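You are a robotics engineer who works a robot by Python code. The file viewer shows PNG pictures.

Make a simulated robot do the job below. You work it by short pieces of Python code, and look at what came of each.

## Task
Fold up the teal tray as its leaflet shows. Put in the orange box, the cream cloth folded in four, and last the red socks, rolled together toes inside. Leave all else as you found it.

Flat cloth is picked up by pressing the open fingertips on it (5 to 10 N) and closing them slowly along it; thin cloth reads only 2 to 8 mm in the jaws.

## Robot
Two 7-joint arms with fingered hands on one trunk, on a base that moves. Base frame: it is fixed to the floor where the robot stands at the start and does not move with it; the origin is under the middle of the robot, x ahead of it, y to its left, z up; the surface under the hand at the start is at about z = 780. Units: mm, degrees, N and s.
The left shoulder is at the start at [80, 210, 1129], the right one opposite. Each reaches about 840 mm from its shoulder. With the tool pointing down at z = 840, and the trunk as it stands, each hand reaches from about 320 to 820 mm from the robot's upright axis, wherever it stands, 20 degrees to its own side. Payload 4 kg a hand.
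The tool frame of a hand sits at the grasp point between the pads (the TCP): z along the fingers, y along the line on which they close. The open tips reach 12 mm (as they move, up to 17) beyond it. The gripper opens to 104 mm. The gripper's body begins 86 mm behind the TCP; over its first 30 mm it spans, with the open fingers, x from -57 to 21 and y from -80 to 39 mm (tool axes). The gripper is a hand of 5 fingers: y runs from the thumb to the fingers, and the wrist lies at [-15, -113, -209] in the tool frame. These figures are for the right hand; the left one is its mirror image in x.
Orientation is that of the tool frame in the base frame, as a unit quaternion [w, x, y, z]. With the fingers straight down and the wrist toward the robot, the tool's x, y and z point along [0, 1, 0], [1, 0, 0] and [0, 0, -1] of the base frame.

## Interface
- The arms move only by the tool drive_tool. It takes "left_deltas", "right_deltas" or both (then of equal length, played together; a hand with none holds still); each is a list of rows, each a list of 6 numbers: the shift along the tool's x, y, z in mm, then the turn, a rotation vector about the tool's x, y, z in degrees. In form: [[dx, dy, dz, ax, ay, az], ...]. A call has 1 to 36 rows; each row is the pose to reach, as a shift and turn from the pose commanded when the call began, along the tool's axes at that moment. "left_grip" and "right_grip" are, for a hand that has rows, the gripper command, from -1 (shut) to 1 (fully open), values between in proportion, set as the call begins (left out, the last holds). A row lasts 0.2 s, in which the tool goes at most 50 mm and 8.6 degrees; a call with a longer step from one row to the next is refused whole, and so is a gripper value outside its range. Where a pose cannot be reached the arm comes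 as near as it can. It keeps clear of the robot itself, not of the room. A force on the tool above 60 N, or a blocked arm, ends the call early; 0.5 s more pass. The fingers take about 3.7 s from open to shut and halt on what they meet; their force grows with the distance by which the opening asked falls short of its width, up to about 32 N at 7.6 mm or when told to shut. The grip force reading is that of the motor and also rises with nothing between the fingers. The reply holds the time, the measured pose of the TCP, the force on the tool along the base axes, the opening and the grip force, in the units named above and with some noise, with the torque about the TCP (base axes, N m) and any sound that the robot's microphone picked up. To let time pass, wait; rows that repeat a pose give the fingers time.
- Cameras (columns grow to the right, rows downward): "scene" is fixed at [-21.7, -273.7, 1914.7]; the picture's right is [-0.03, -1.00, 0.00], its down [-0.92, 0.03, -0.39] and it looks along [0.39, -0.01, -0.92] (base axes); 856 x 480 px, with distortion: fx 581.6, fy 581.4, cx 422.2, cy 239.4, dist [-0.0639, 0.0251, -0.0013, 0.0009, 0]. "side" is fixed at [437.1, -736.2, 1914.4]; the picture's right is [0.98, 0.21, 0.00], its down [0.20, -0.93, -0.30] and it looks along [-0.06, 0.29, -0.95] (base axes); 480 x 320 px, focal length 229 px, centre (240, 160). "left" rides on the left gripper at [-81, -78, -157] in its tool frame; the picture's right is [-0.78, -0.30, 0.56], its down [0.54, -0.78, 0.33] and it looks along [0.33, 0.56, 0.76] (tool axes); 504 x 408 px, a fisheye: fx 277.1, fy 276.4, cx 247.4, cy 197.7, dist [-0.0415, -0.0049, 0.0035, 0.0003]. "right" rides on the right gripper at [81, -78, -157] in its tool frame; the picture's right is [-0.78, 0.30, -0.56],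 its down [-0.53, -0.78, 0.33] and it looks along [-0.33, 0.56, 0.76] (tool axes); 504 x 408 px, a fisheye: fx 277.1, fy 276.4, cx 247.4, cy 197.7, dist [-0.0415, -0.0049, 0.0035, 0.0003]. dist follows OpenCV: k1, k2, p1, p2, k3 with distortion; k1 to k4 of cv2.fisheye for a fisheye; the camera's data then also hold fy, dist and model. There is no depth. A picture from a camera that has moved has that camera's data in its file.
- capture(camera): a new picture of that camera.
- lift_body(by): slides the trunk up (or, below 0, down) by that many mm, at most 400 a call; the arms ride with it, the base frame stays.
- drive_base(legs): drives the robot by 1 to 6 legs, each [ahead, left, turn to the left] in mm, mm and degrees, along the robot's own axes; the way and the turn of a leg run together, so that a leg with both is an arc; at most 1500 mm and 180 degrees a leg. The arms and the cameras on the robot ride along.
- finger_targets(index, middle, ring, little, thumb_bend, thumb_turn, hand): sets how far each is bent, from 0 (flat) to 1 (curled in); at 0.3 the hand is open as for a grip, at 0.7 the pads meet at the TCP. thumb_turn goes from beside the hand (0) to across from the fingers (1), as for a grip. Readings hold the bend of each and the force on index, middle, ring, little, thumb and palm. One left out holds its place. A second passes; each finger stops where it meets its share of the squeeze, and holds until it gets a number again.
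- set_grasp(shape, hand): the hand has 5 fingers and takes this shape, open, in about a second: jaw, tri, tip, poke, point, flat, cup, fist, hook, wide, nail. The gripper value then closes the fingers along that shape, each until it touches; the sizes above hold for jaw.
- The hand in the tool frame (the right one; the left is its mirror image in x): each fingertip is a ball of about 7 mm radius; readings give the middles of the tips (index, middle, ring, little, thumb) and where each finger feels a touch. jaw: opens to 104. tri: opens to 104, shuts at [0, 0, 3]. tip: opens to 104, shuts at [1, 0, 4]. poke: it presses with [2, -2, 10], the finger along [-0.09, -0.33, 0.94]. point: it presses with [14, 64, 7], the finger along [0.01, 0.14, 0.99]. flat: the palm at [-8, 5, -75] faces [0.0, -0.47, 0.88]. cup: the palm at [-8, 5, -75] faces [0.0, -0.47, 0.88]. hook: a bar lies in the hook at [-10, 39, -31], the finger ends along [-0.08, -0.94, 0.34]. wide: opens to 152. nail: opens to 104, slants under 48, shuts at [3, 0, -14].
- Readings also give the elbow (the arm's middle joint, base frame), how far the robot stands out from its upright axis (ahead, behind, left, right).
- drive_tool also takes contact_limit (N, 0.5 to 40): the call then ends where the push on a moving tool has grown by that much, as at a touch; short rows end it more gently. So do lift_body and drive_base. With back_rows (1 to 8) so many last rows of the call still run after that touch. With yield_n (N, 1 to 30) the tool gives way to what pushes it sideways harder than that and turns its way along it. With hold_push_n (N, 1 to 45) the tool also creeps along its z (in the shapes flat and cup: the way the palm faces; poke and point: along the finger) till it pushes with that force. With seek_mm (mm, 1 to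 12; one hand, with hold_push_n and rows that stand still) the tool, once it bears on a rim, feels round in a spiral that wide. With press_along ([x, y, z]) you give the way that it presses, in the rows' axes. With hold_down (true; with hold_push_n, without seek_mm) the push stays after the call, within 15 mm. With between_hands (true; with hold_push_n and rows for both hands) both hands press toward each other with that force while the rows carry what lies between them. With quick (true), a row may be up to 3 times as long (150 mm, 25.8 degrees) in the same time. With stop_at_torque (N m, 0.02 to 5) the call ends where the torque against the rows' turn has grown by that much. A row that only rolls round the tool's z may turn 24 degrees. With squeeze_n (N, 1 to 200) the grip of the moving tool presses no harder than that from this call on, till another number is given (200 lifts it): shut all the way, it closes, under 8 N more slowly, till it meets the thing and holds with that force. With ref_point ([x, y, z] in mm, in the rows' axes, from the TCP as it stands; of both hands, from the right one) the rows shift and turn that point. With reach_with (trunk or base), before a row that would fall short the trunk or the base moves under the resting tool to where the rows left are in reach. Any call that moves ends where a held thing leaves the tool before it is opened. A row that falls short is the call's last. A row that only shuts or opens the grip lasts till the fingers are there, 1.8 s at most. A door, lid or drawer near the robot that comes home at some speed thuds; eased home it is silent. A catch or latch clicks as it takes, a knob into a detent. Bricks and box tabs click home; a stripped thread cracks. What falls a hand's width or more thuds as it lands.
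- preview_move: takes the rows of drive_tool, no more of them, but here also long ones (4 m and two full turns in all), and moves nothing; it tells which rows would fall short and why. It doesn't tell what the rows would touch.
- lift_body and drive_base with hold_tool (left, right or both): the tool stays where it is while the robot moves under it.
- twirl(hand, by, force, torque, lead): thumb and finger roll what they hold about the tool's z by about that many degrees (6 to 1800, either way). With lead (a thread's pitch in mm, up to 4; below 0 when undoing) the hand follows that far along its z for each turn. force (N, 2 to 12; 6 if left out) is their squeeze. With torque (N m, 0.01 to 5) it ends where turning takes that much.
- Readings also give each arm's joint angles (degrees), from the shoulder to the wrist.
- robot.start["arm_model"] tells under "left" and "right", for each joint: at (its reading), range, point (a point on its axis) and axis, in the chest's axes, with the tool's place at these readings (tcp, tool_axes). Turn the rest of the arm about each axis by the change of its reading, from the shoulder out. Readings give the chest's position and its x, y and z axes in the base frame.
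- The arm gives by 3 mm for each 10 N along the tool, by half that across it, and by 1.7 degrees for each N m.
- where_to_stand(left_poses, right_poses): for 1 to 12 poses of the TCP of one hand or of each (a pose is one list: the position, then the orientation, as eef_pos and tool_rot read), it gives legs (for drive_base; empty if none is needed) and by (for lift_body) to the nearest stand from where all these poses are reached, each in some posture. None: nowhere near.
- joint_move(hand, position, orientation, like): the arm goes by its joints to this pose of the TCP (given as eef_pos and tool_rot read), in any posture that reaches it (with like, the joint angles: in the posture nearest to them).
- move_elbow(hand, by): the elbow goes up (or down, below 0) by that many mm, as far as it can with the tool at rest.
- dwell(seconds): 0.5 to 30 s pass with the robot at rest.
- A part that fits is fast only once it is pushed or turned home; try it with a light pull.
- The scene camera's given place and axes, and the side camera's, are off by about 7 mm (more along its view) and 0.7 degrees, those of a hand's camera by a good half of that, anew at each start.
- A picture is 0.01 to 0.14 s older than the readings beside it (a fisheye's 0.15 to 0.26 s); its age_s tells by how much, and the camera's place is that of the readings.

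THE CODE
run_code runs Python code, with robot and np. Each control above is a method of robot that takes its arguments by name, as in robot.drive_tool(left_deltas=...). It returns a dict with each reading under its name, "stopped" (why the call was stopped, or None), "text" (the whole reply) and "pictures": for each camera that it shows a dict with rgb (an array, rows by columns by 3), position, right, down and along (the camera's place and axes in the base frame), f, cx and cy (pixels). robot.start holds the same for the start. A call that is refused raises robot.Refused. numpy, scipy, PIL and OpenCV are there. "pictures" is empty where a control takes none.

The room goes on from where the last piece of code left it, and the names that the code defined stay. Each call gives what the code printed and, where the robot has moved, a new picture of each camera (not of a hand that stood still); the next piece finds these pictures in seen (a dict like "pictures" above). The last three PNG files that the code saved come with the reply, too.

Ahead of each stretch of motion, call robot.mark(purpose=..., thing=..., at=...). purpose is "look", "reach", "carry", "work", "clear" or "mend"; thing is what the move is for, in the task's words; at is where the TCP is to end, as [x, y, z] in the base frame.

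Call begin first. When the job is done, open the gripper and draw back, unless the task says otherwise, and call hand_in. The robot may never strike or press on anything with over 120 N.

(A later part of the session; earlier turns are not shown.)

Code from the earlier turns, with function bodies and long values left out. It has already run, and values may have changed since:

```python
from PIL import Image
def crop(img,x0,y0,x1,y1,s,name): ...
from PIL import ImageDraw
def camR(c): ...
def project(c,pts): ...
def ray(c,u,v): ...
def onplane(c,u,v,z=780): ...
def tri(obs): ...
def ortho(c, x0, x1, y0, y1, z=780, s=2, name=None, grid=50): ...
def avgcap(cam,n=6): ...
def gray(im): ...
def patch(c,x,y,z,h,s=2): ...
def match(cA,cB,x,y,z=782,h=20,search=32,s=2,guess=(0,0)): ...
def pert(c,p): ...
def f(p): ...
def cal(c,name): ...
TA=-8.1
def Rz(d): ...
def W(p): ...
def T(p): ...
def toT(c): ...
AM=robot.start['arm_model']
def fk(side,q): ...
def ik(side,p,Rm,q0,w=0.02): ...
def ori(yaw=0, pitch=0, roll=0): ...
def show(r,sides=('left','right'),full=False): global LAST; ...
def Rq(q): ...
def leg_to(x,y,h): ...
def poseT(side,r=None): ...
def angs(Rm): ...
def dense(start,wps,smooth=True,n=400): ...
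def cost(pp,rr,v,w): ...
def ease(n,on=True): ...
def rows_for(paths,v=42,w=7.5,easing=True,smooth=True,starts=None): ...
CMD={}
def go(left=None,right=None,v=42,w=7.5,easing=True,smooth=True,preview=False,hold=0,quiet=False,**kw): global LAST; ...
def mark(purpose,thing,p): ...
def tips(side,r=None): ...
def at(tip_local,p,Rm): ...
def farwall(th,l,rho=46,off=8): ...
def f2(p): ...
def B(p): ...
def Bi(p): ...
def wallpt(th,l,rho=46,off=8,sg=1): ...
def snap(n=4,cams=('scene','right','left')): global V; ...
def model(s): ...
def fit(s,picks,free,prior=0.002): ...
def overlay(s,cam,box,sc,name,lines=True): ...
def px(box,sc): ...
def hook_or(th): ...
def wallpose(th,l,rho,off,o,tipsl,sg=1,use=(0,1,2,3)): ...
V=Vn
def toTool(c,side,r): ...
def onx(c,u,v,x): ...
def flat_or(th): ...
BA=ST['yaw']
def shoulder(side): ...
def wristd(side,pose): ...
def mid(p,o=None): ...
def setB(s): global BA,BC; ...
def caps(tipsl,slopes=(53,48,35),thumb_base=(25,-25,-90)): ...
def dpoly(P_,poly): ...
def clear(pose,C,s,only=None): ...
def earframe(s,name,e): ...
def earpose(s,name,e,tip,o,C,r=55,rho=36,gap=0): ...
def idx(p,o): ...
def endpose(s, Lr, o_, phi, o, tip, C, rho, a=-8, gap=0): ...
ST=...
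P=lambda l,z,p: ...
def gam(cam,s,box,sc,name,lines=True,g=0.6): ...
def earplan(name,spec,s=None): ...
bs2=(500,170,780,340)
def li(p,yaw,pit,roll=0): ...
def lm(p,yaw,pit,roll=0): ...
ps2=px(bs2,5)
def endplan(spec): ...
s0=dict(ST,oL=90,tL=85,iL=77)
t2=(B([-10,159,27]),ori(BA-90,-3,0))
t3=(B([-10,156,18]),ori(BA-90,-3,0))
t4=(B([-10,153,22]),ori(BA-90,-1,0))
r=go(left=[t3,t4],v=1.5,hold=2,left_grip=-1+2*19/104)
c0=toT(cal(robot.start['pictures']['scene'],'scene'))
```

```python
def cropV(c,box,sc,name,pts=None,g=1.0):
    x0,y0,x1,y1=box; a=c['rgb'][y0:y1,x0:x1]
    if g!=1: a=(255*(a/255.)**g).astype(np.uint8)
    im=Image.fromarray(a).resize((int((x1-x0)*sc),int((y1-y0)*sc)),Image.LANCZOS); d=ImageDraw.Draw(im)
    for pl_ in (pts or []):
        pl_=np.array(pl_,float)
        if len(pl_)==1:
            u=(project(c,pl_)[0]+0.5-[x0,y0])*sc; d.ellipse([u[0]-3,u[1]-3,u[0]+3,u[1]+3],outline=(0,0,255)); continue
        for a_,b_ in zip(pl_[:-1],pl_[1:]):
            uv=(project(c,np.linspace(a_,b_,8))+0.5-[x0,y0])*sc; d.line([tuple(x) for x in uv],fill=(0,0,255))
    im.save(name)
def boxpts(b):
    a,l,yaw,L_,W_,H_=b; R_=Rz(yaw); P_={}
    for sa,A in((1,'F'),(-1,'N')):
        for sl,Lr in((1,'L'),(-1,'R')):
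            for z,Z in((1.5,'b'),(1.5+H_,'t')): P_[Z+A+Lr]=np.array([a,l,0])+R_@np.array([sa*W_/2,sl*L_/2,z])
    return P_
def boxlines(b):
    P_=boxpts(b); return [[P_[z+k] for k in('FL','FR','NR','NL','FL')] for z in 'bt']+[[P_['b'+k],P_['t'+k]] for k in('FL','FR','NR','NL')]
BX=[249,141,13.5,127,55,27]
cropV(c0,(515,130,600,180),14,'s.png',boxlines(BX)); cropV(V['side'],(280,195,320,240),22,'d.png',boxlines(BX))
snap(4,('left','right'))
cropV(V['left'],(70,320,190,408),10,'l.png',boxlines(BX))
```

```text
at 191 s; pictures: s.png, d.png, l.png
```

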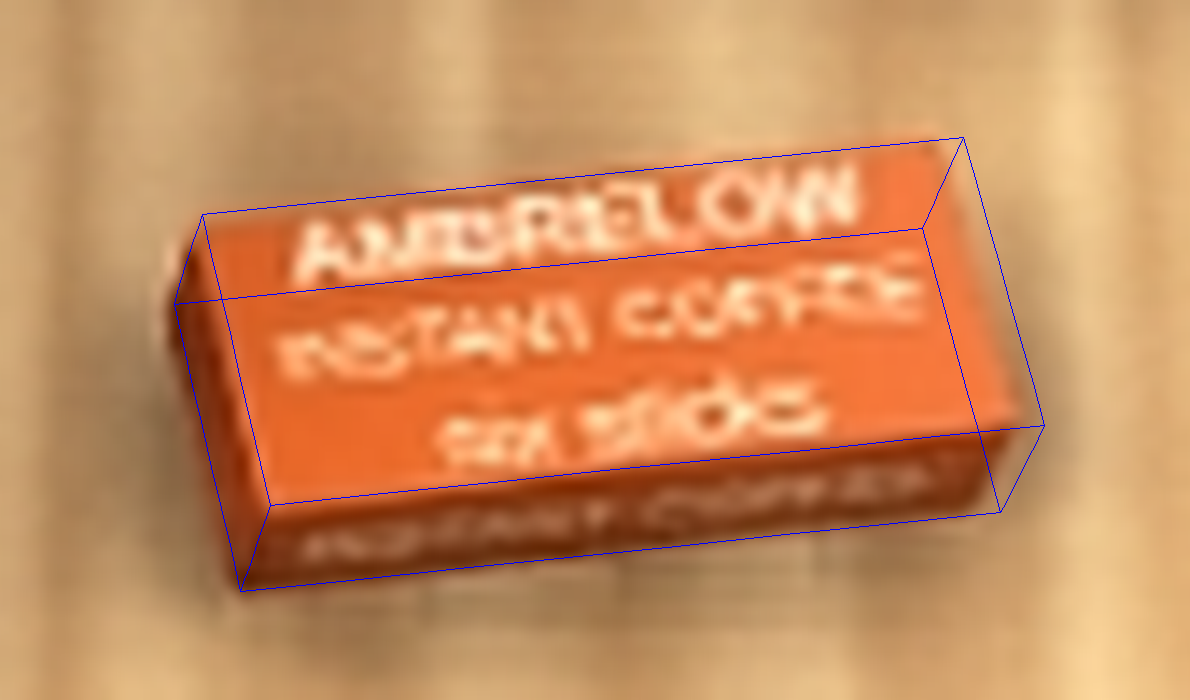

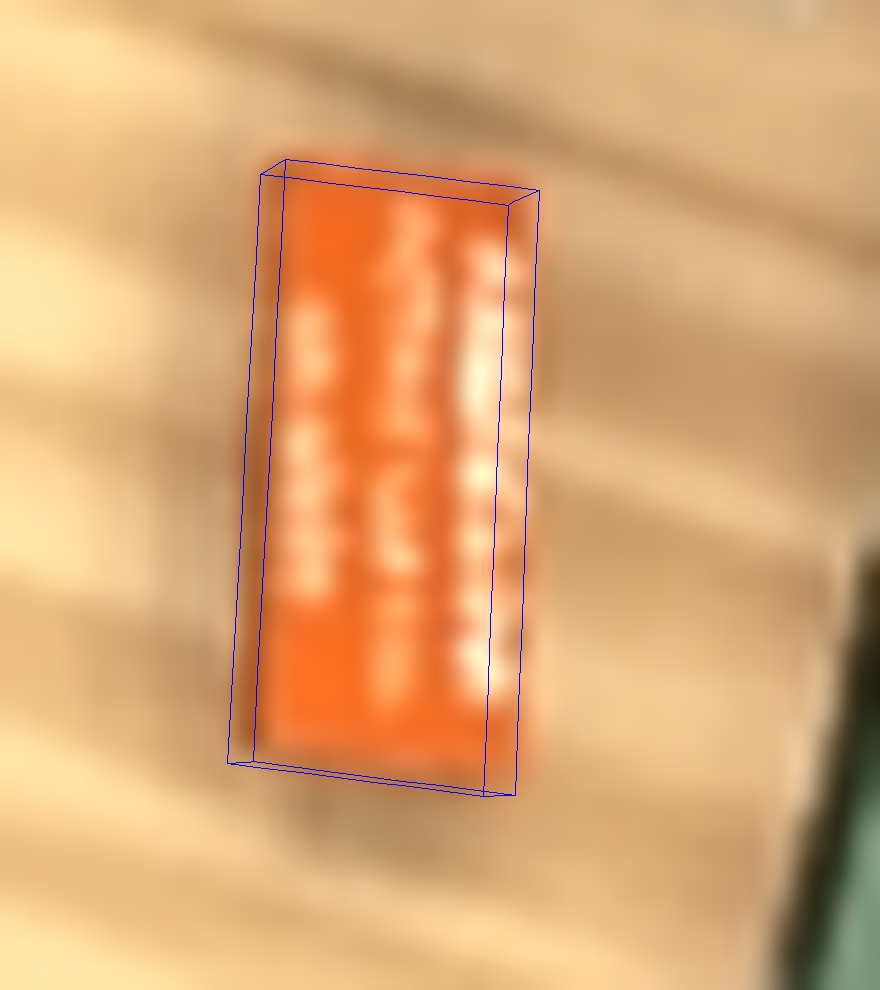

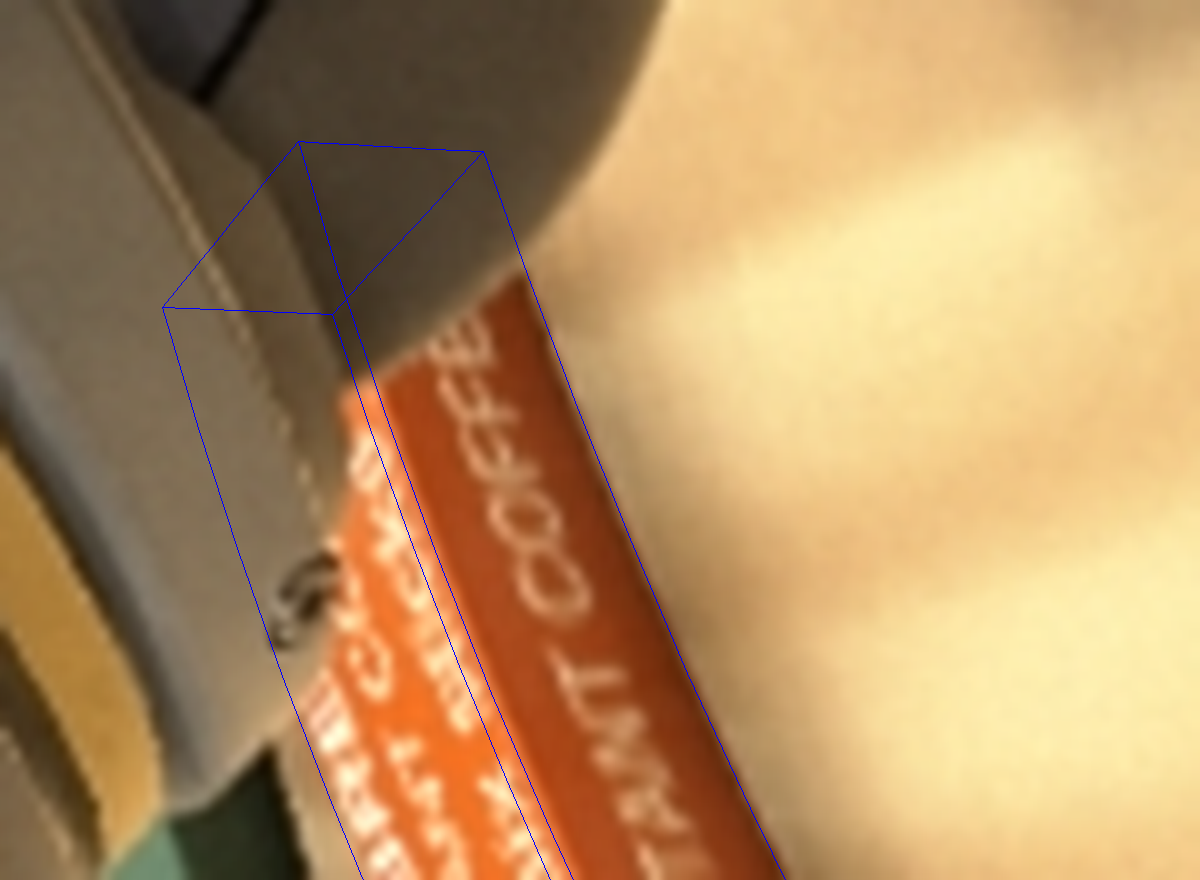

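```python
BX=[249,143.5,13.5,124,54,27]
pr_,Rr_=poseT('right'); t5=(B([-10,155,22]),ori(BA-90,-1,0))
mark('clear','teal tray',pr_+[0,0,95])
r=go(right=[(pr_+[0,8,40],Rr_),(pr_+[0,8,105],ori(84,0))],left=[t5],v=30,left_grip=-1,squeeze_n=10); CMD['left']=t5; CMD.pop('right',None)
t6=(t5[0]+[-18,89,0.5],ori(-90,-1,0))
mark('carry','teal tray: back onto the table',t6[0])
r=go(left=[t6],right=[(np.array([-10,-190,125.]),ori(55,0)),(np.array([-39,-266,130.]),ori(14,0))],v=36)
snap(3)
sT=dict(ST,a=5,l=10,yaw=0,oL=90,tL=90,iL=90)
overlay(sT,'scene',bs2,5,'s.png')
```

```text
t 193.2 stopped: None
left T [14.4 70.3 24.4] F [-0.9 -0.5  1.8] gap 10.7 gf 9.8 ff [5.4, 0.0, 1.8, 0.0, 7.0, 0.0] q [ -17.   53.   46.   45.   -1.  -98. -103.]
right T [   9.3 -116.6   81. ] F [-0.2  0.1  0.5] gap 151.9 gf 0.0 ff [0.1, 0.0, 0.0, 0.0, 0.0, 0.0] q [ 10.  48. -22.  58.  52. -92. -70.]
left joints allow a turn about the tool's z of: [30.0, -200.0]
right joints allow a turn about the tool's z of: [200.0, -50.0]
t 195.9 stopped: None
left T [ -3.9 159.6  25.3] F [-2.3 -1.8  1.1] gap 10.7 gf 9.9 ff [5.7, 0.0, 1.6, 0.0, 7.5, 0.0] q [  -8.   51.   45.   50.   -0. -105. -110.]
right T [ -40.3 -265.6  130.5] F [-0.5  1.3  1.2] gap 151.9 gf 0.1 ff [0.0, 0.0, 0.0, 0.0, 0.0, 0.0] q [ 23.  26. -14. 103.  19. -92. -15.]
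left joints allow a turn about the tool's z of: [50.0, -240.0]
right joints allow a turn about the tool's z of: [210.0, -180.0]
at 196 s; pictures: scene, right, left, side, s.png
```

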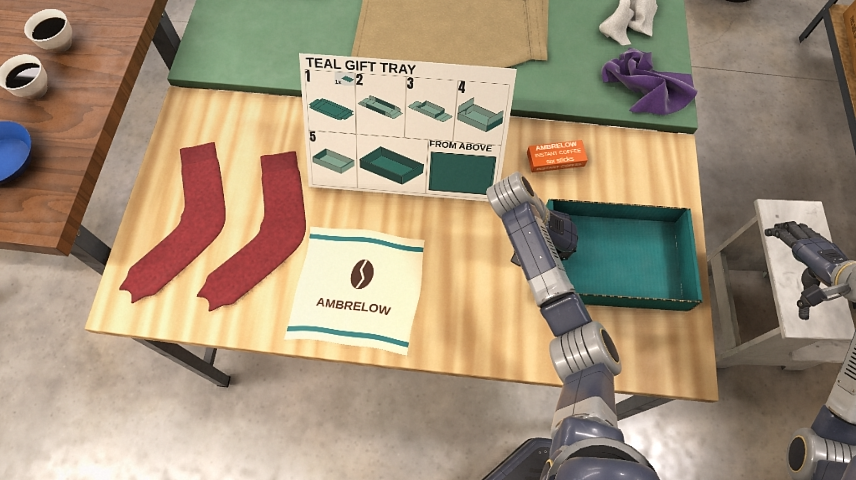

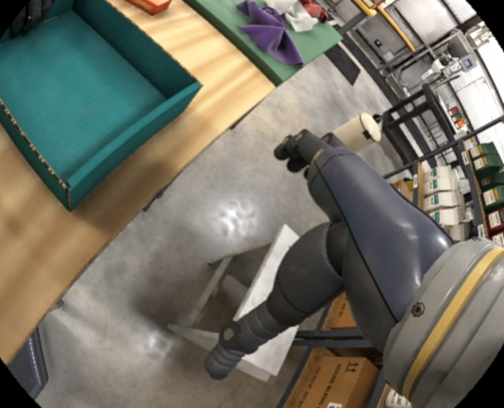

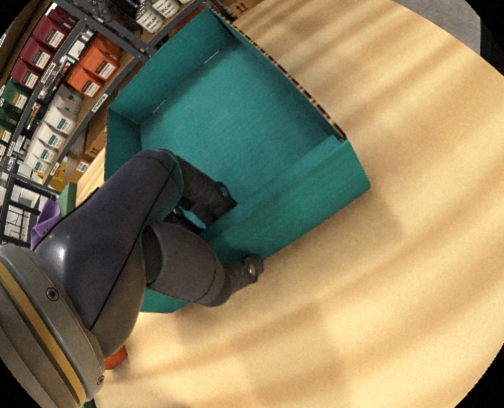

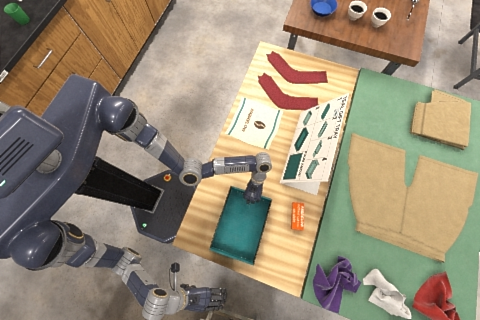

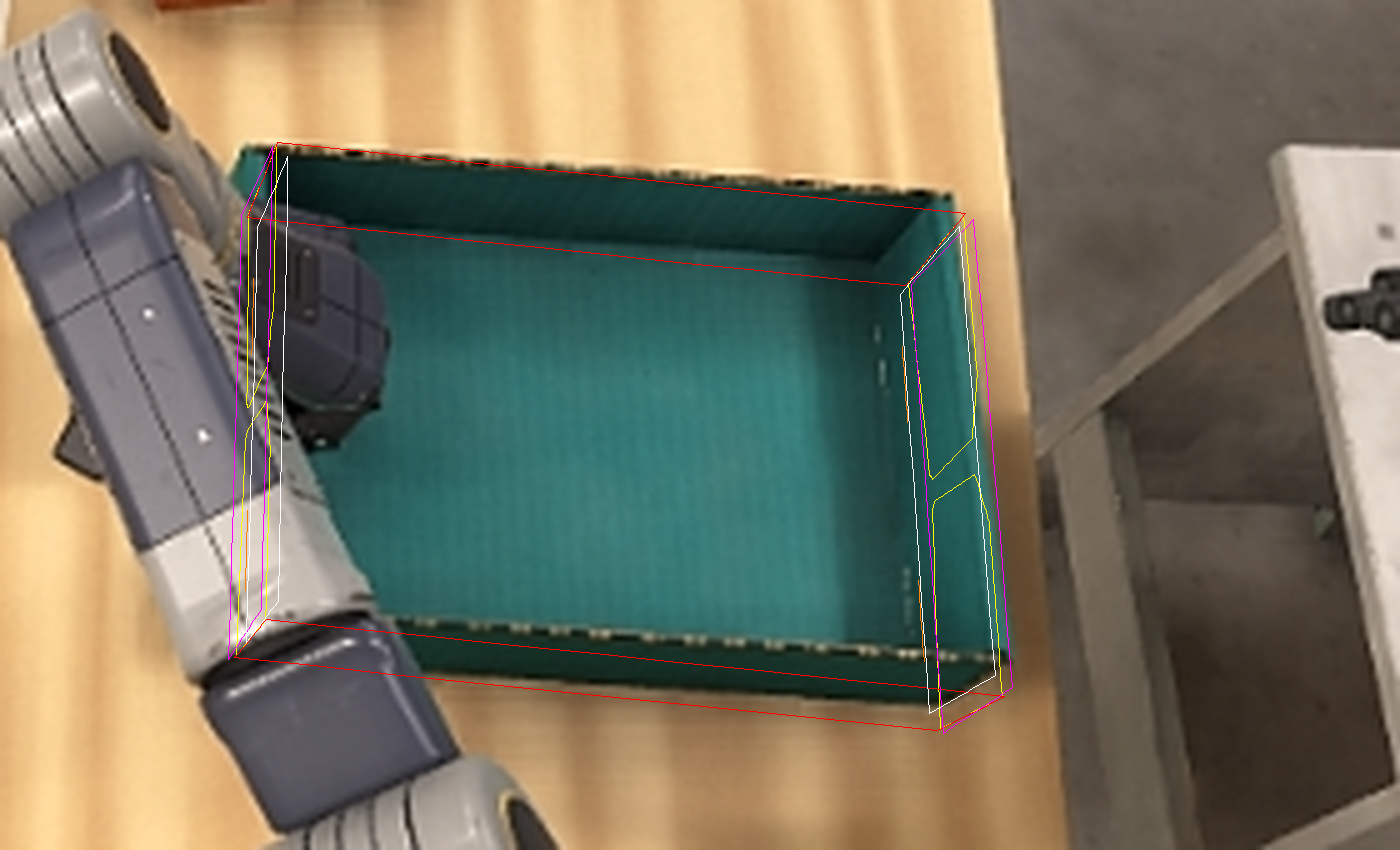

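```python
Lpark=(np.array([-190,215,130.]),ori(-25,0))
mark('clear','teal tray',Lpark[0])
r=robot.drive_tool(left_deltas=[[0]*6],left_grip=-1+2*36/104); show(r,('left',))
r=go(left=[(t6[0]+[0,0,45],t6[1]),(t6[0]+[-15,5,85],ori(-80,0)),Lpark],v=42)
r=robot.set_grasp(shape='jaw',hand='right'); LAST=r
S1w=W([-462,335,0]); leg=leg_to(S1w[0],S1w[1],-8.1); print(leg)
snap(3)
overlay(sT,'scene',bs2,5,'s.png')
```

```text
t 197.3 stopped: None
left T [ -4.  159.3  25.4] F [-2.3 -2.   1. ] gap 34.4 gf 0.0 ff [0.1, 0.1, 0.0, 0.2, 0.0, 0.0] q [  -8.   51.   45.   50.   -0. -105. -110.]
left joints allow a turn about the tool's z of: [50.0, -240.0]
t 200.2 stopped: None
left T [-189.4  214.6  130.6] F [ 0.  -0.8  2.9] gap 34.4 gf 0.1 ff [0.0, 0.1, 0.1, 0.1, 0.0, 0.0] q [ -45.   51.   96.  128.  -16. -113.  -89.]
left joints allow a turn about the tool's z of: [0.0, -80.0]
[96.82281705793986, 365.9188129378122, -0.09999999999999964]
at 201 s; pictures: scene, right, left, side, s.png
```

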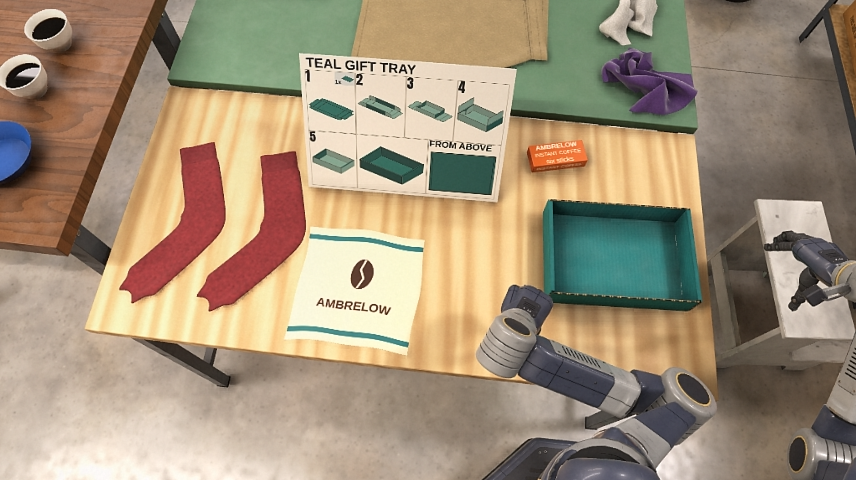

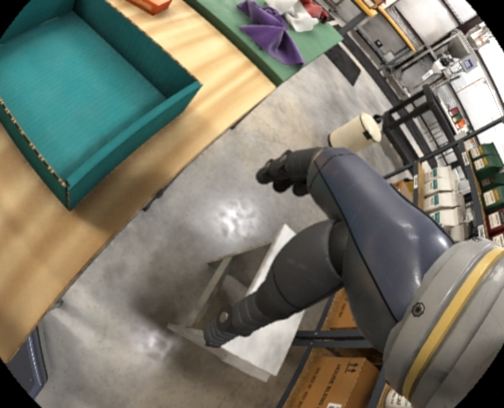

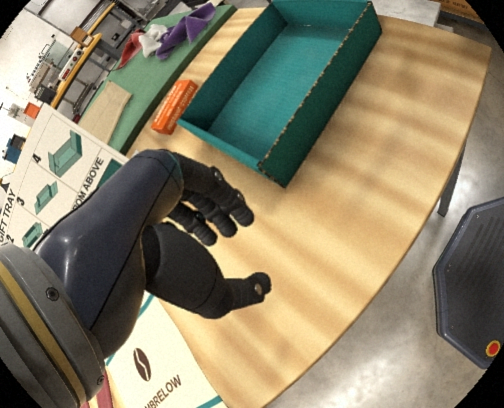

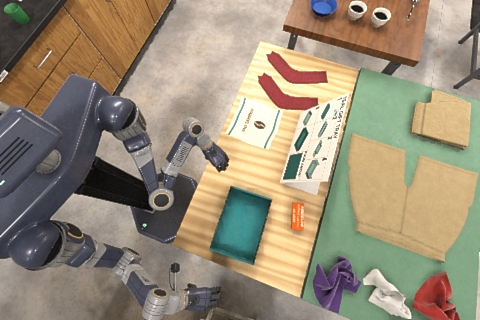

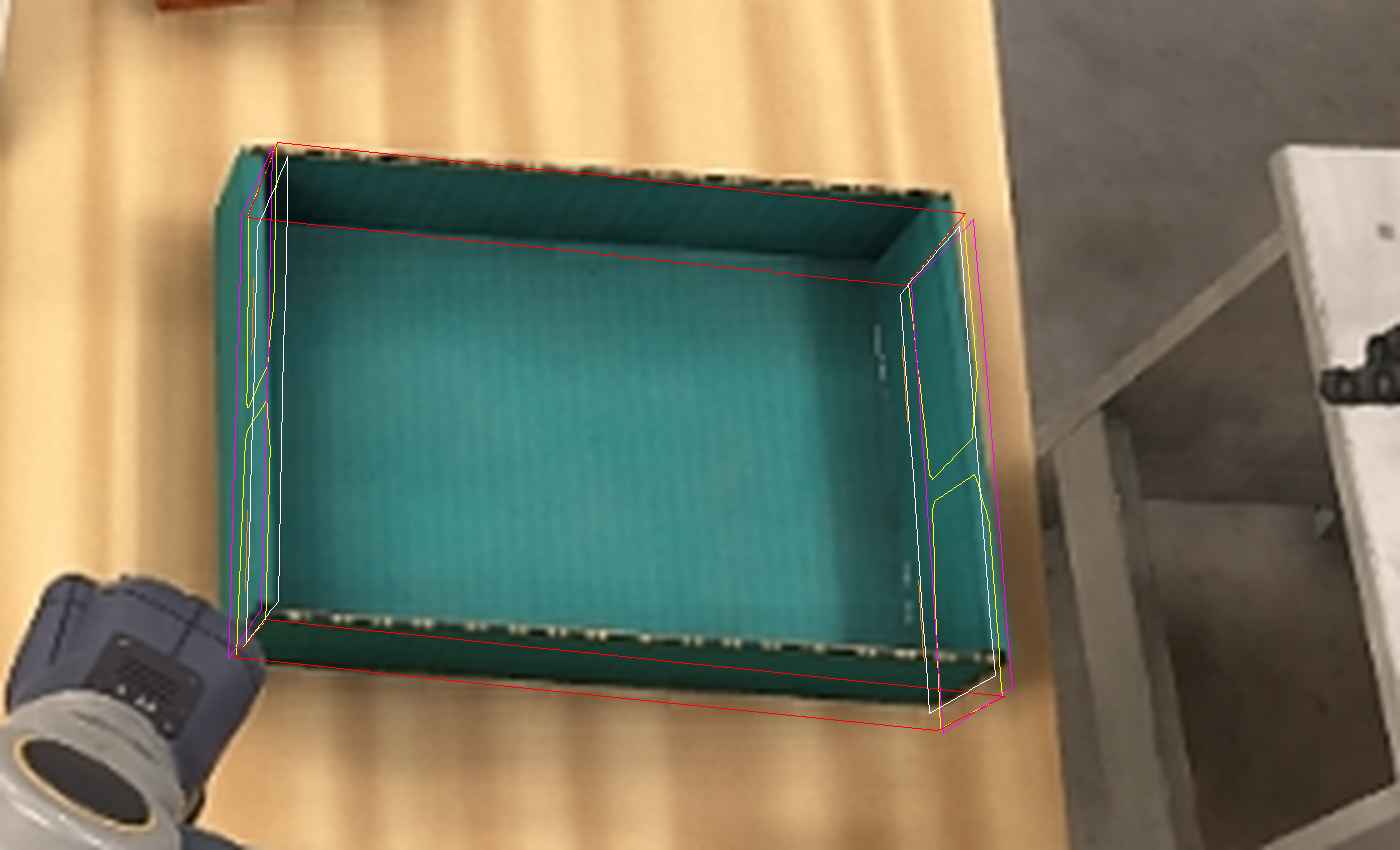

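```python
picks=[('scene','wFL',ps2(255,149)),('scene','wFR',ps2(945,194)),('scene','wNR',ps2(997,660)),('scene','wNL',ps2(256,613)),('scene','sFR',ps2(880,352)),('scene','sNR',ps2(906,592))]
ST=fit(dict(sT,wF=88,wN=88),picks,['a','l','yaw','wF','wN']); setB(ST)
print(T(LAST['left_elbow']),T(LAST['right_elbow']))
mark('reach','orange box',[249,150,14])
r=robot.drive_base(legs=[leg]); show(r); CMD.clear()
print(T([*r['robot x, y, heading'][:2],780]),r['robot x, y, heading'])
snap(3)
cropV(V['right'],(100,0,400,300),4,'r.png',boxlines(BX)); overlay(ST,'scene',bs2,5,'s.png')
```

```text
{'a': 12.8, 'l': 16.7, 'yaw': 2.2, 'wF': 91.5, 'wN': 86.6} res [0.6 1.6 0.6 1.2 0.9 0.8]
[-324.76108701   -1.97898023  234.        ] [-373.8435513  -288.75574306  141.        ]
t 203.7 stopped: None
left T [-92.  575.9 131. ] F [-1.  -1.3  0.1] gap 34.4 gf 0.1 ff [0.0, 0.0, 0.0, 0.0, 0.1, 0.0] q [ -45.   51.   96.  128.  -16. -113.  -89.]
right T [ 55.9  94.4 130.4] F [-1.4  0.2  1.5] gap 97.0 gf 0.1 ff [0.0, 0.0, 0.0, 0.1, 0.1, 0.1] q [ 23.  26. -14. 103.  19. -92. -15.]
[-462.86569265  335.32699052    0.        ] [-3.2, -315.6, -7.9]
at 205 s; pictures: scene, right, left, side, r.png, s.png
```

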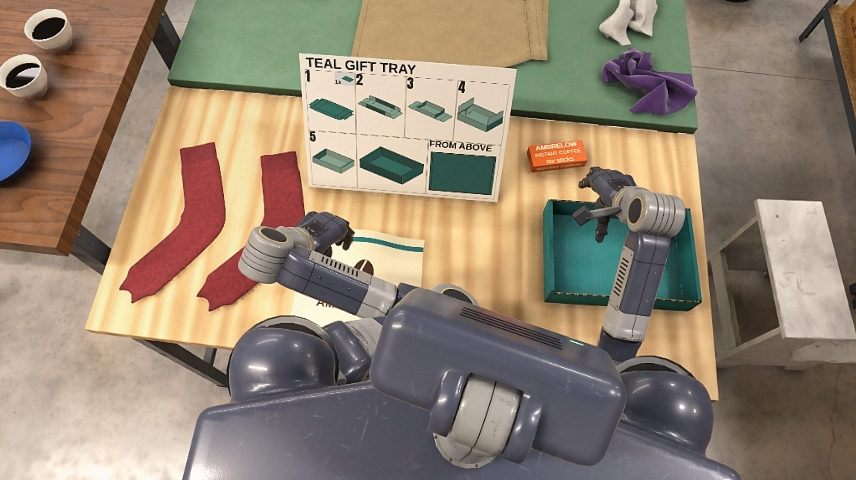

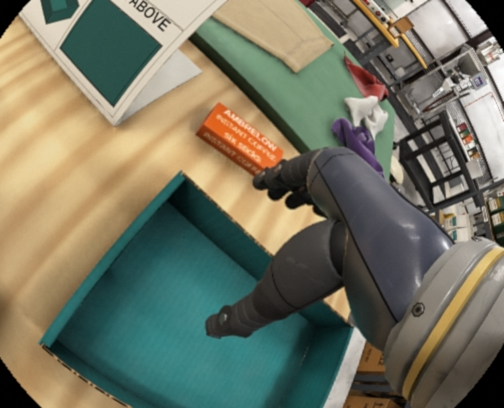

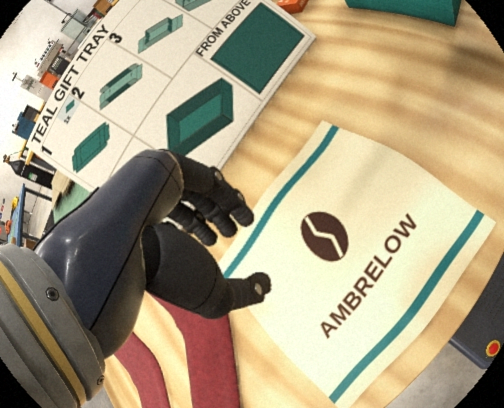

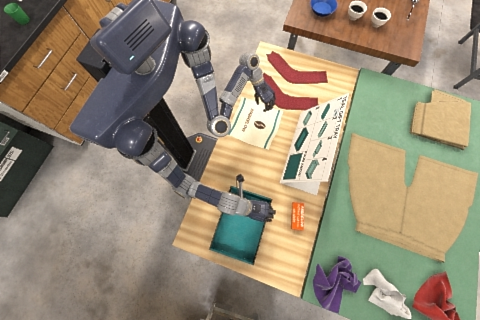

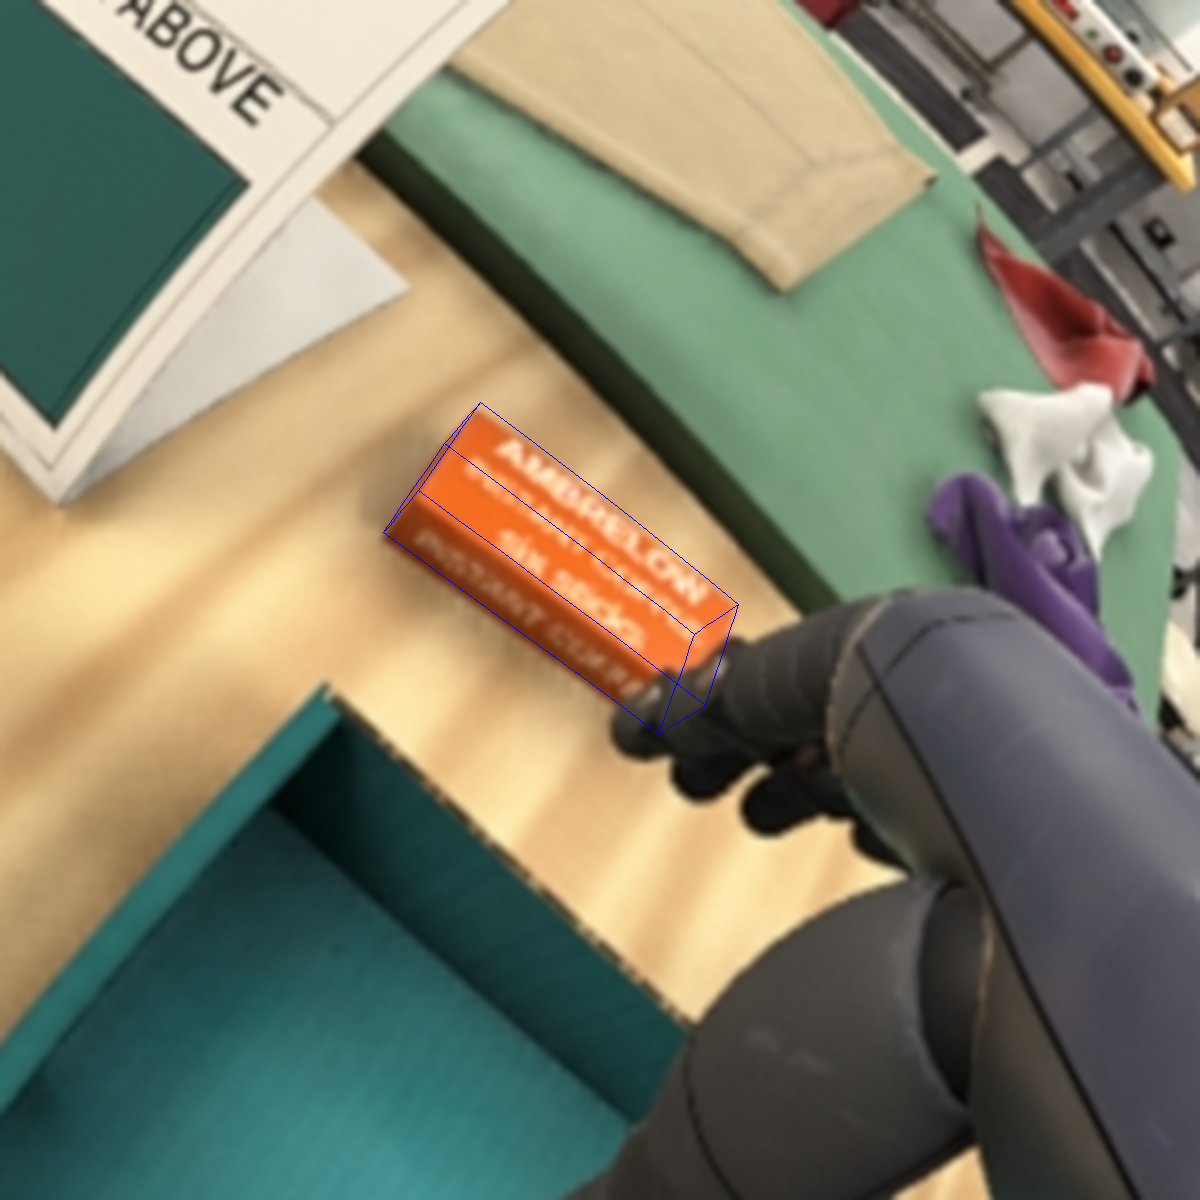

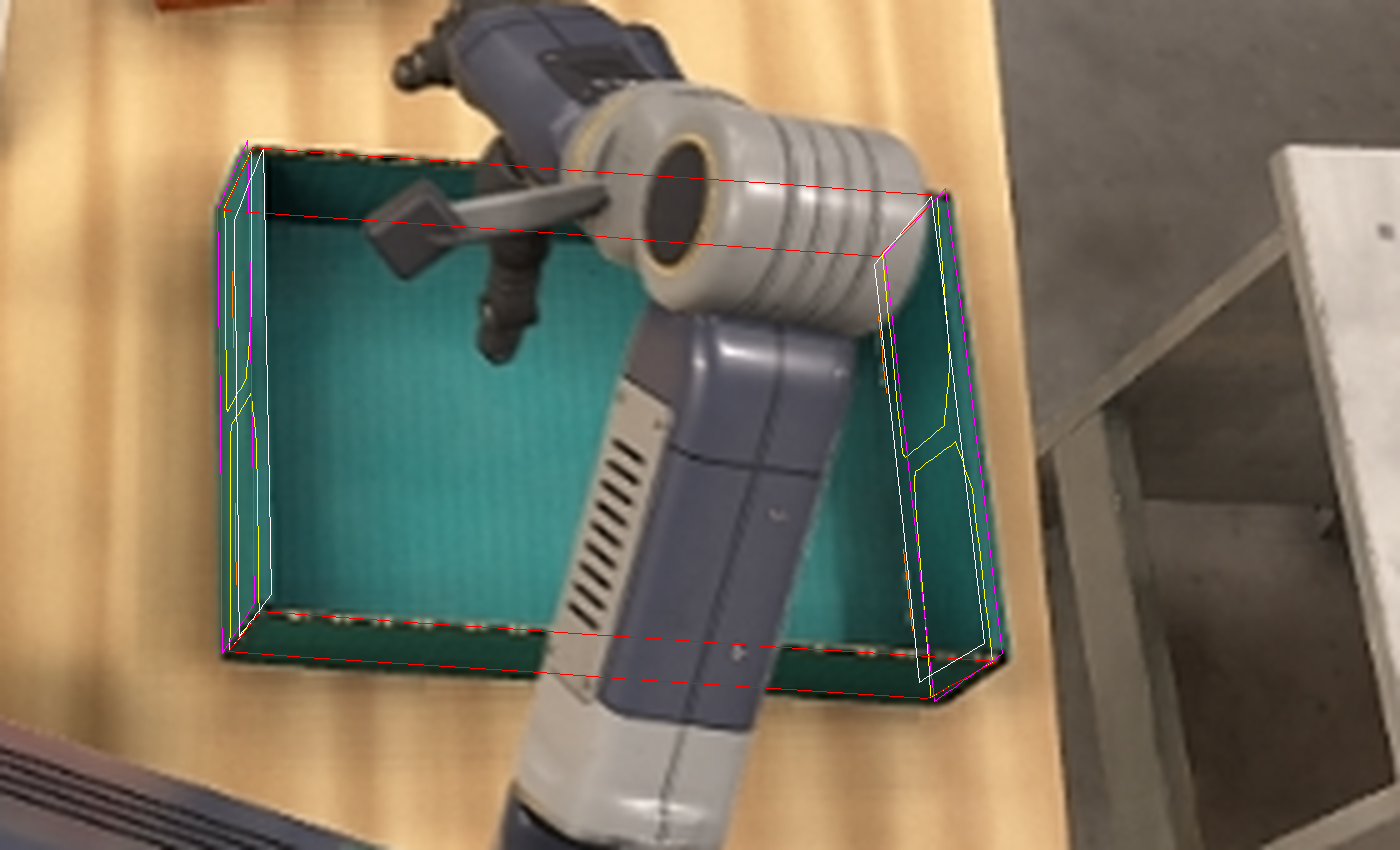

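```python
oB=ori(13.5,0,0); gB=np.array([249,143.5,17])+oB@np.array([5,0,0])
path=[(np.array([170,125,112.]),oB),(gB+[-6,-1,62],oB),(gB,oB)]
r=go(right=path,preview=True)
if 'every row' in r['text']:
    mark('reach','orange box',gB)
    r=go(right=path,v=38,right_grip=-1+2*80/104)
    print(np.round(tips('right'),1))
    r=robot.drive_tool(right_deltas=[[0]*6],right_grip=-1,squeeze_n=8); show(r,('right',))
    print(np.round(tips('right'),1))
```

```text
8 rows; every row is in reach
right fingertips at the last pose, as now bent (base frame): [[732.0, -588.0, 795.0], [734.0, -605.0, 794.0], [736.0, -621.0, 798.0], [734.0, -637.0, 816.0], [616.0, -605.0, 797.0]]
t 209.6 stopped: None
right T [248.  149.4  17.3] F [0.1 0.7 2. ] gap 79.0 gf 0.0 ff [0.0, 0.0, 0.1, 0.0, 0.0, 0.0] q [  7.  51. -14.  39.  20. -52. -15.]
right joints allow a turn about the tool's z of: [70.0, -30.0]
[[292.3 167.1  13.9]
 [295.7 150.5  13.7]
 [301.6 134.8  17.1]
 [305.4 119.8  32. ]
 [201.3 138.1  14.6]]
t 211.5 stopped: None
right T [248.1 149.5  17.1] F [0.2 0.7 1.8] gap 49.5 gf 8.6 ff [4.0, 1.9, 1.0, 0.9, 7.8, 0.0] q [  7.  51. -14.  39.  20. -52. -15.]
right joints allow a turn about the tool's z of: [70.0, -30.0]
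[[277.7 163.1  13.1]
 [282.2 146.5  13.1]
 [286.  131.3  17.3]
 [287.3 115.3  29. ]
 [215.6 142.7  13.4]]
at 212 s; pictures: scene, right, side
```

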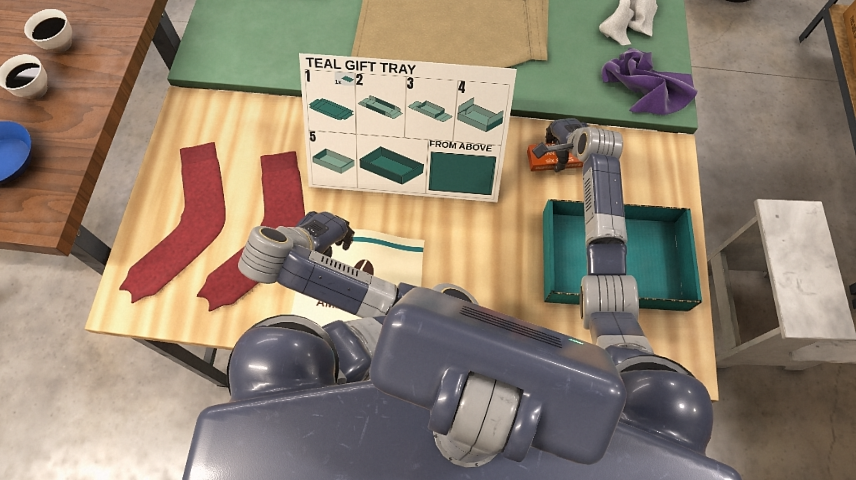

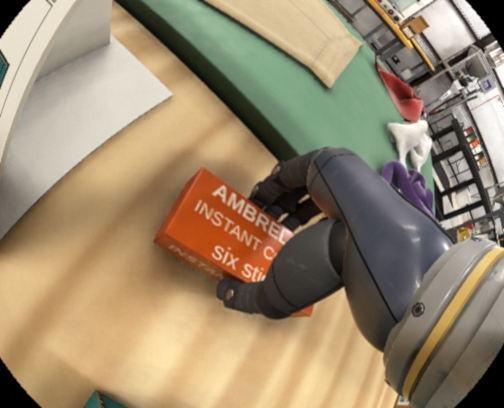

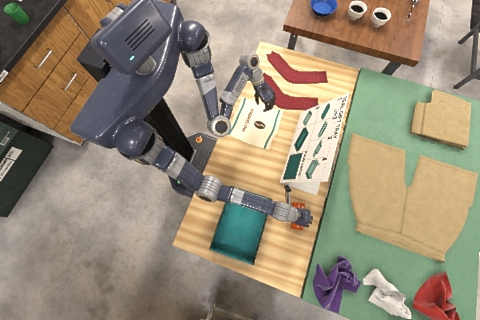

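```python
oP=ori(BA,0,0); pP=B([36,-60,0]); pP[2]=20.3
up=lambda p,z: np.array([p[0],p[1],z],float)
path=[(up(gB,70),oB),(np.array([200,105,108.]),ori(11,0)),(up(pP+[25,22,0],108),ori(BA+1,0)),(up(pP,78),oP),(up(pP,30),oP)]
mark('carry','orange box',pP)
r=go(right=path,v=38)
print(T(r['right_elbow']))
r=go(right=[(pP,oP)],v=5,hold=1)
snap(2)
bx2=[*(B([36,-66,0])[:2]),BA,124,54,30]
cropV(V['right'],(60,60,400,408),3,'r.png',boxlines(bx2))
```

```text
t 214.6 stopped: None
right T [ 50.9 -41.2  30.8] F [-0.7  0.   2.7] gap 49.4 gf 8.4 ff [3.4, 1.4, 1.7, 1.3, 8.0, 0.1] q [ 34.  20.  -6.  87.  21. -75. -30.]
right joints allow a turn about the tool's z of: [190.0, -140.0]
[-310.2962855    73.81527758  131.        ]
t 215.4 stopped: None
right T [ 50.7 -40.6  21.5] F [-2.3 -1.   0.1] gap 49.0 gf 8.0 ff [3.7, 1.3, 1.4, 1.5, 7.9, 0.0] q [ 34.  20.  -6.  86.  21. -74. -31.]
right joints allow a turn about the tool's z of: [190.0, -130.0]
at 215 s; pictures: scene, right, side, r.png
```

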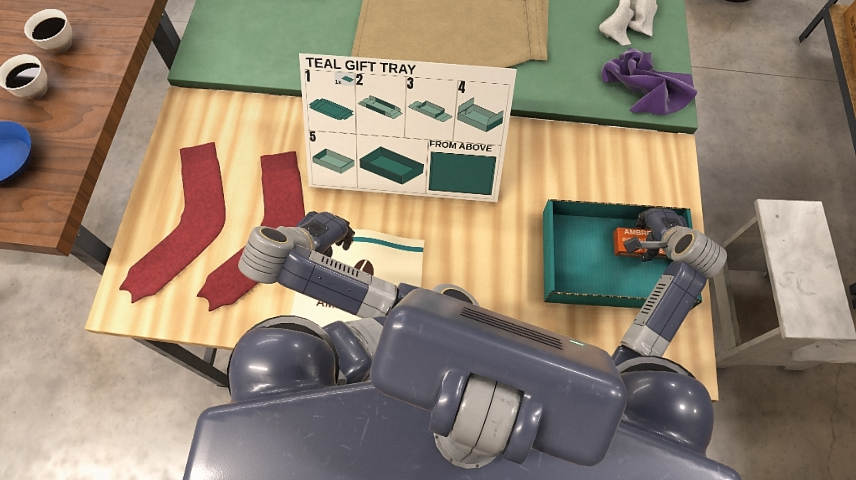

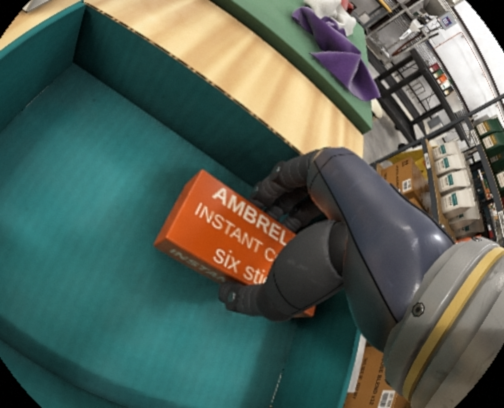

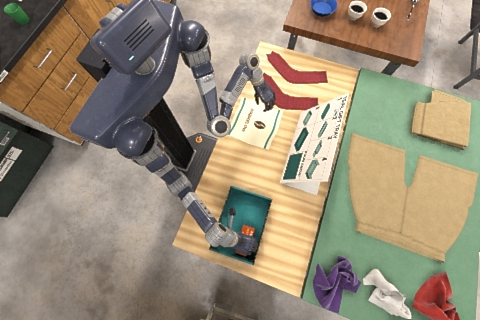

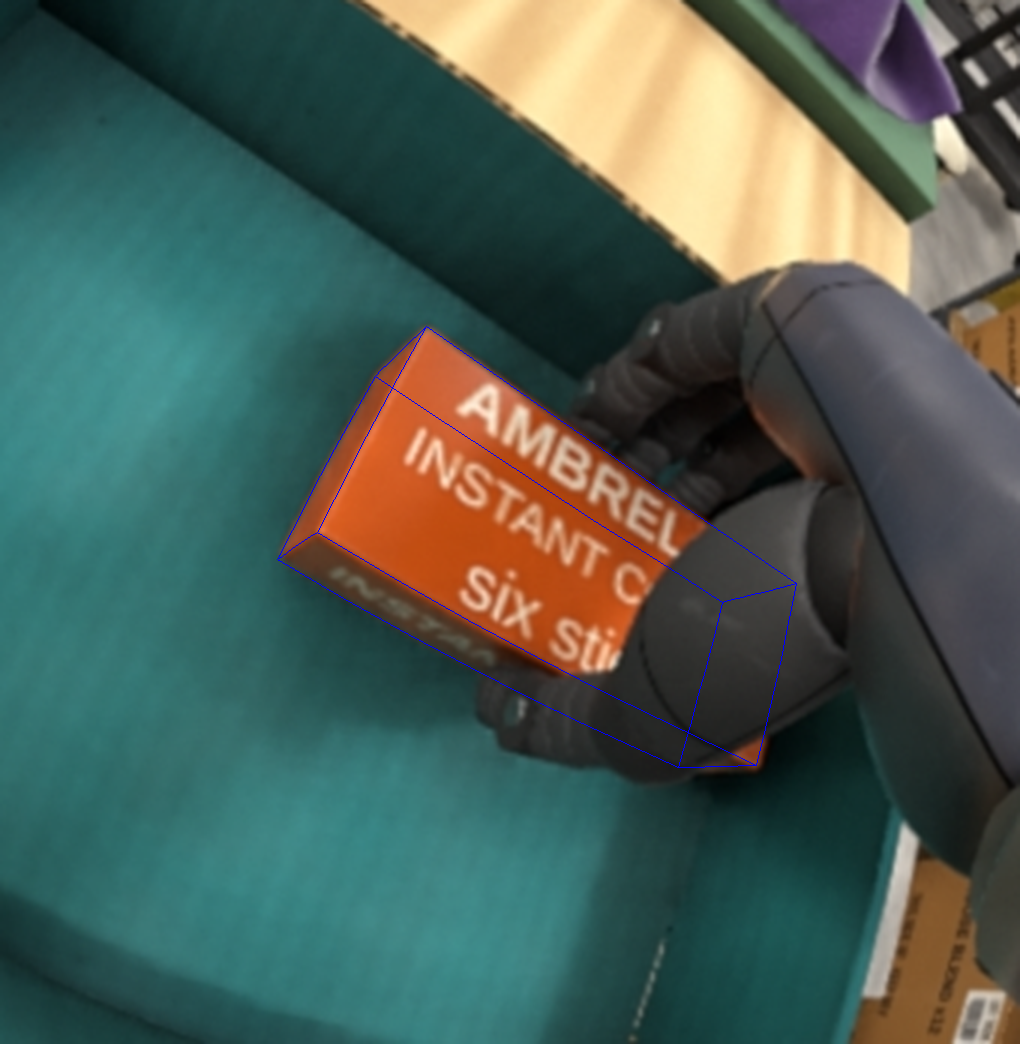

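```python
for s in('left','right'): print(s,[ (j['at'],j['range']) for j in AM[s]['joints']] if isinstance(AM[s],dict) and 'joints' in AM[s] else AM[s])
print(T(LAST['left_elbow']),T(LAST['right_elbow']))
```

```text
left {'at': [-58.51, 66.28, 40.99, 91.88, -52.26, -98.11, -6.19], 'range': [[-107.0, 107.0], [-66.0, 124.0], [-147.0, 147.0], [2.0, 147.0], [-164.0, 164.0], [-115.0, 115.0], [-172.0, 172.0]], 'point': [[77.8, 212.6, 69.8], [77.9, 212.4, -0.2], [121.0, 142.1, -36.2], [207.3, -23.8, -134.0], [264.5, 2.5, -58.8], [407.4, 25.1, 85.1], [449.6, 24.8, 29.2]], 'axis': [[-0.0019, 0.0021, 1.0], [-0.8527, -0.5224, -0.0005], [-0.479, 0.7815, 0.3997], [-0.5069, -0.618, 0.6009], [-0.7005, -0.1108, -0.705], [0.0869, -0.9938, 0.0699], [-0.6024, 0.0034, 0.7982]], 'slides': [False, False, False, False, False, False, False], 'tcp': [521.0, 9.1, -124.0], 'tool_axes': [[-0.0009, 1.0, -0.005], [1.0, 0.0009, 0.0008], [0.0008, -0.005, -1.0]]}
right {'at': [88.82, 50.66, -21.61, 76.04, 53.32, -102.1, -50.22], 'range': [[-107.0, 107.0], [-66.0, 124.0], [-147.0, 147.0], [2.0, 147.0], [-164.0, 164.0], [-115.0, 115.0], [-172.0, 172.0]], 'point': [[77.8, -207.4, 70.7], [77.9, -207.6, 0.7], [79.4, -277.3, -56.2], [75.4, -428.4, -203.4], [112.6, -488.1, -135.1], [188.5, -641.1, -23.5], [230.8, -641.3, -79.3]], 'axis': [[0.0019, -0.0021, -1.0], [-0.9998, -0.0205, -0.0018], [0.017, -0.7746, -0.6322], [-0.9253, -0.2519, 0.2837], [0.3719, -0.7499, 0.5472], [-0.6128, -0.6411, -0.462], [0.6039, -0.0027, -0.7971]], 'slides': [False, False, False, False, False, False, False], 'tcp': [302.5, -626.8, -232.5], 'tool_axes': [[0.0004, 1.0, -0.0031], [1.0, -0.0004, 0.0026], [0.0026, -0.0031, -1.0]]}
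[-227.13031315  362.41261132  234.        ] [-313.54815894   75.3726212   130.        ]
at 215 s; pictures: none, as the robot has not moved
```

```python
def chestT(stand=None,dz=0):
    c=T(LAST['chest position']); Rc=Rz(TA).T@np.array(LAST['chest axes']).T
    if stand is not None: c=np.array([stand[0],stand[1],c[2]+dz]); Rc=Rz(stand[2] if len(stand)>2 else 0)
    return c,Rc
def postures(side,pose,stand=None,dz=0,seeds=None):
    c,Rc=chestT(stand,dz); p=Rc.T@(pose[0]-c); Rm=Rc.T@pose[1]; out=[]; sg=1 if side=='right' else -1
    for q0 in seeds or [[sg*a,b,sg*cc,90,sg*20,-80,-20] for a,b,cc in[(-10,30,-20),(20,25,-10),(45,25,-10),(70,35,-10),(90,50,-20)]]:
        q,e,m=ik(side,p,Rm,np.array(q0,float),w=0.01); el=c+Rc@fk(side,q)[2][3]
        out.append((np.round(q),round(e,1),round(m),np.round(el)))
    return out
for pose in[(np.array([-220,655,100.]),ori(-25)),(np.array([-220,655,12.]),ori(-25)),(np.array([5,650,20.]),ori(-25))]:
    for o in postures('left',pose,(-590,548)): print(*o)
    print()
```

```text
[-11.  -3.  -2. 128.   7. -89. -10.] 0.0 19 [-545.  767.  121.]
[-21.  -3.   8. 128.   8. -89. -10.] 0.0 19 [-545.  769.  121.]
[-33.  -3.  20. 128.   8. -89.  -9.] 0.0 19 [-544.  773.  121.]
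[-46.  -3.  32. 128.   8. -88.  -8.] 0.0 19 [-543.  777.  121.]
[-60.  -4.  46. 128.   9. -88.  -7.] 0.0 19 [-541.  782.  121.]

[ -8. -13.  -4. 116.   8. -68. -14.] 0.0 31 [-598.  773.  131.]
[-19. -13.   5. 116.   8. -67. -12.] 0.0 31 [-595.  787.  131.]
[-32. -14.  16. 116.   9. -67.  -8.] 0.0 31 [-590.  803.  132.]
[-44. -15.  26. 116.  10. -66.  -5.] 0.0 31 [-585.  819.  134.]
[-56. -17.  35. 116.  10. -66.  -1.] 0.0 31 [-578.  838.  136.]

[-15.  30.  13.  71.   8. -67. -24.] 0.0 48 [-382.  722.  151.]
[-18.  31.  18.  71.   6. -67. -26.] 0.0 48 [-382.  712.  153.]
[-23.  32.  27.  71.   3. -68. -29.] 0.0 47 [-383.  695.  156.]
[-29.  34.  36.  71.  -0. -68. -33.] 0.0 47 [-382.  676.  161.]
[-35.  37.  48.  71.  -5. -67. -38.] 0.0 48 [-380.  650.  173.]
at 215 s; pictures: none, as the robot has not moved
```

```python
Rpre=(np.array([-80,140,115.]),ori(18))
mark('clear','orange box',Rpre[0])
r=robot.drive_tool(right_deltas=[[0]*6],right_grip=-1+2*64/104); show(r,('right',))
r=go(right=[(up(pP,62),oP),(up(pP+[-12,14,0],98),ori(5)),Rpre],v=42)
S2w=W([-590,548,0]); leg=leg_to(S2w[0],S2w[1],-8.1); print(leg)
mark('reach','cream cloth',[-222,447,12])
r=robot.drive_base(legs=[leg]); show(r); CMD.clear()
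print(T([*r['robot x, y, heading'][:2],780]),r['robot x, y, heading'])
q0=np.array(r['left_joint angles']); c,Rc=chestT(); Lpre=(np.array([-222,662,90.]),ori(-28))
q1=postures('left',Lpre,seeds=[[-22,-3,8,128,8,-89,-10]])[0][0]; print(q1)
for t in np.linspace(0,1,6):
    p,Rm,pts=fk('left',q0+(q1-q0)*t); print(np.round(c+Rc@p),np.round(c+Rc@pts[3]),np.round(angs(Rc@Rm)))
snap(3)
ortho(V['right'],-290,60,380,720,2,3,'r.png',50)
```

```text
t 216.8 stopped: None
right T [ 50.6 -40.6  21.8] F [-2.6 -1.2  0.6] gap 64.3 gf 0.1 ff [0.0, 0.4, 0.1, 0.0, 0.0, 0.0] q [ 34.  20.  -6.  86.  21. -74. -31.]
right joints allow a turn about the tool's z of: [190.0, -130.0]
t 219.2 stopped: None
right T [-79.9 141.1 116. ] F [-0.9  0.7  0.9] gap 63.8 gf 0.0 ff [0.1, 0.1, 0.1, 0.1, 0.1, 0.0] q [ 26.  -1. -17. 130.  15. -95. -21.]
right joints allow a turn about the tool's z of: [70.0, -220.0]
[-126.79243410856186, 212.3856331575862, -0.1999999999999993]
t 221.5 stopped: None
left T [-216.7  791.1  130.4] F [-1.3  0.7  2.5] gap 34.4 gf 0.0 ff [0.0, 0.0, 0.0, 0.0, 0.0, 0.1] q [ -45.   51.   96.  128.  -16. -113.  -89.]
right T [-205.8  354.3  116.4] F [-1.6  1.5  0.5] gap 63.8 gf 0.1 ff [0.1, 0.0, 0.0, 0.0, 0.0, 0.0] q [ 26.  -0. -17. 130.  16. -95. -20.]
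[-586.03219418  545.67114399    0.        ] [-95.5, -90.0, -8.2]
[-20.  -6.  10. 128.  12. -86. -15.]
[-219.  793.  131.] [-353.  577.  234.] [-25.  -0.  -0.]
[-185.  836.  161.] [-372.  621.  187.] [-20.   1.  11.]
[-158.  836.  180.] [-405.  667.  151.] [-19.   3.  18.]
[-148.  798.  173.] [-447.  709.  128.] [-22.   4.  19.]
[-165.  735.  138.] [-498.  745.  119.] [-26.   4.  13.]
[-220.  657.   92.] [-553.  773.  123.] [-29.   1.  -0.]
at 221 s; pictures: scene, right, left, side, r.png
```

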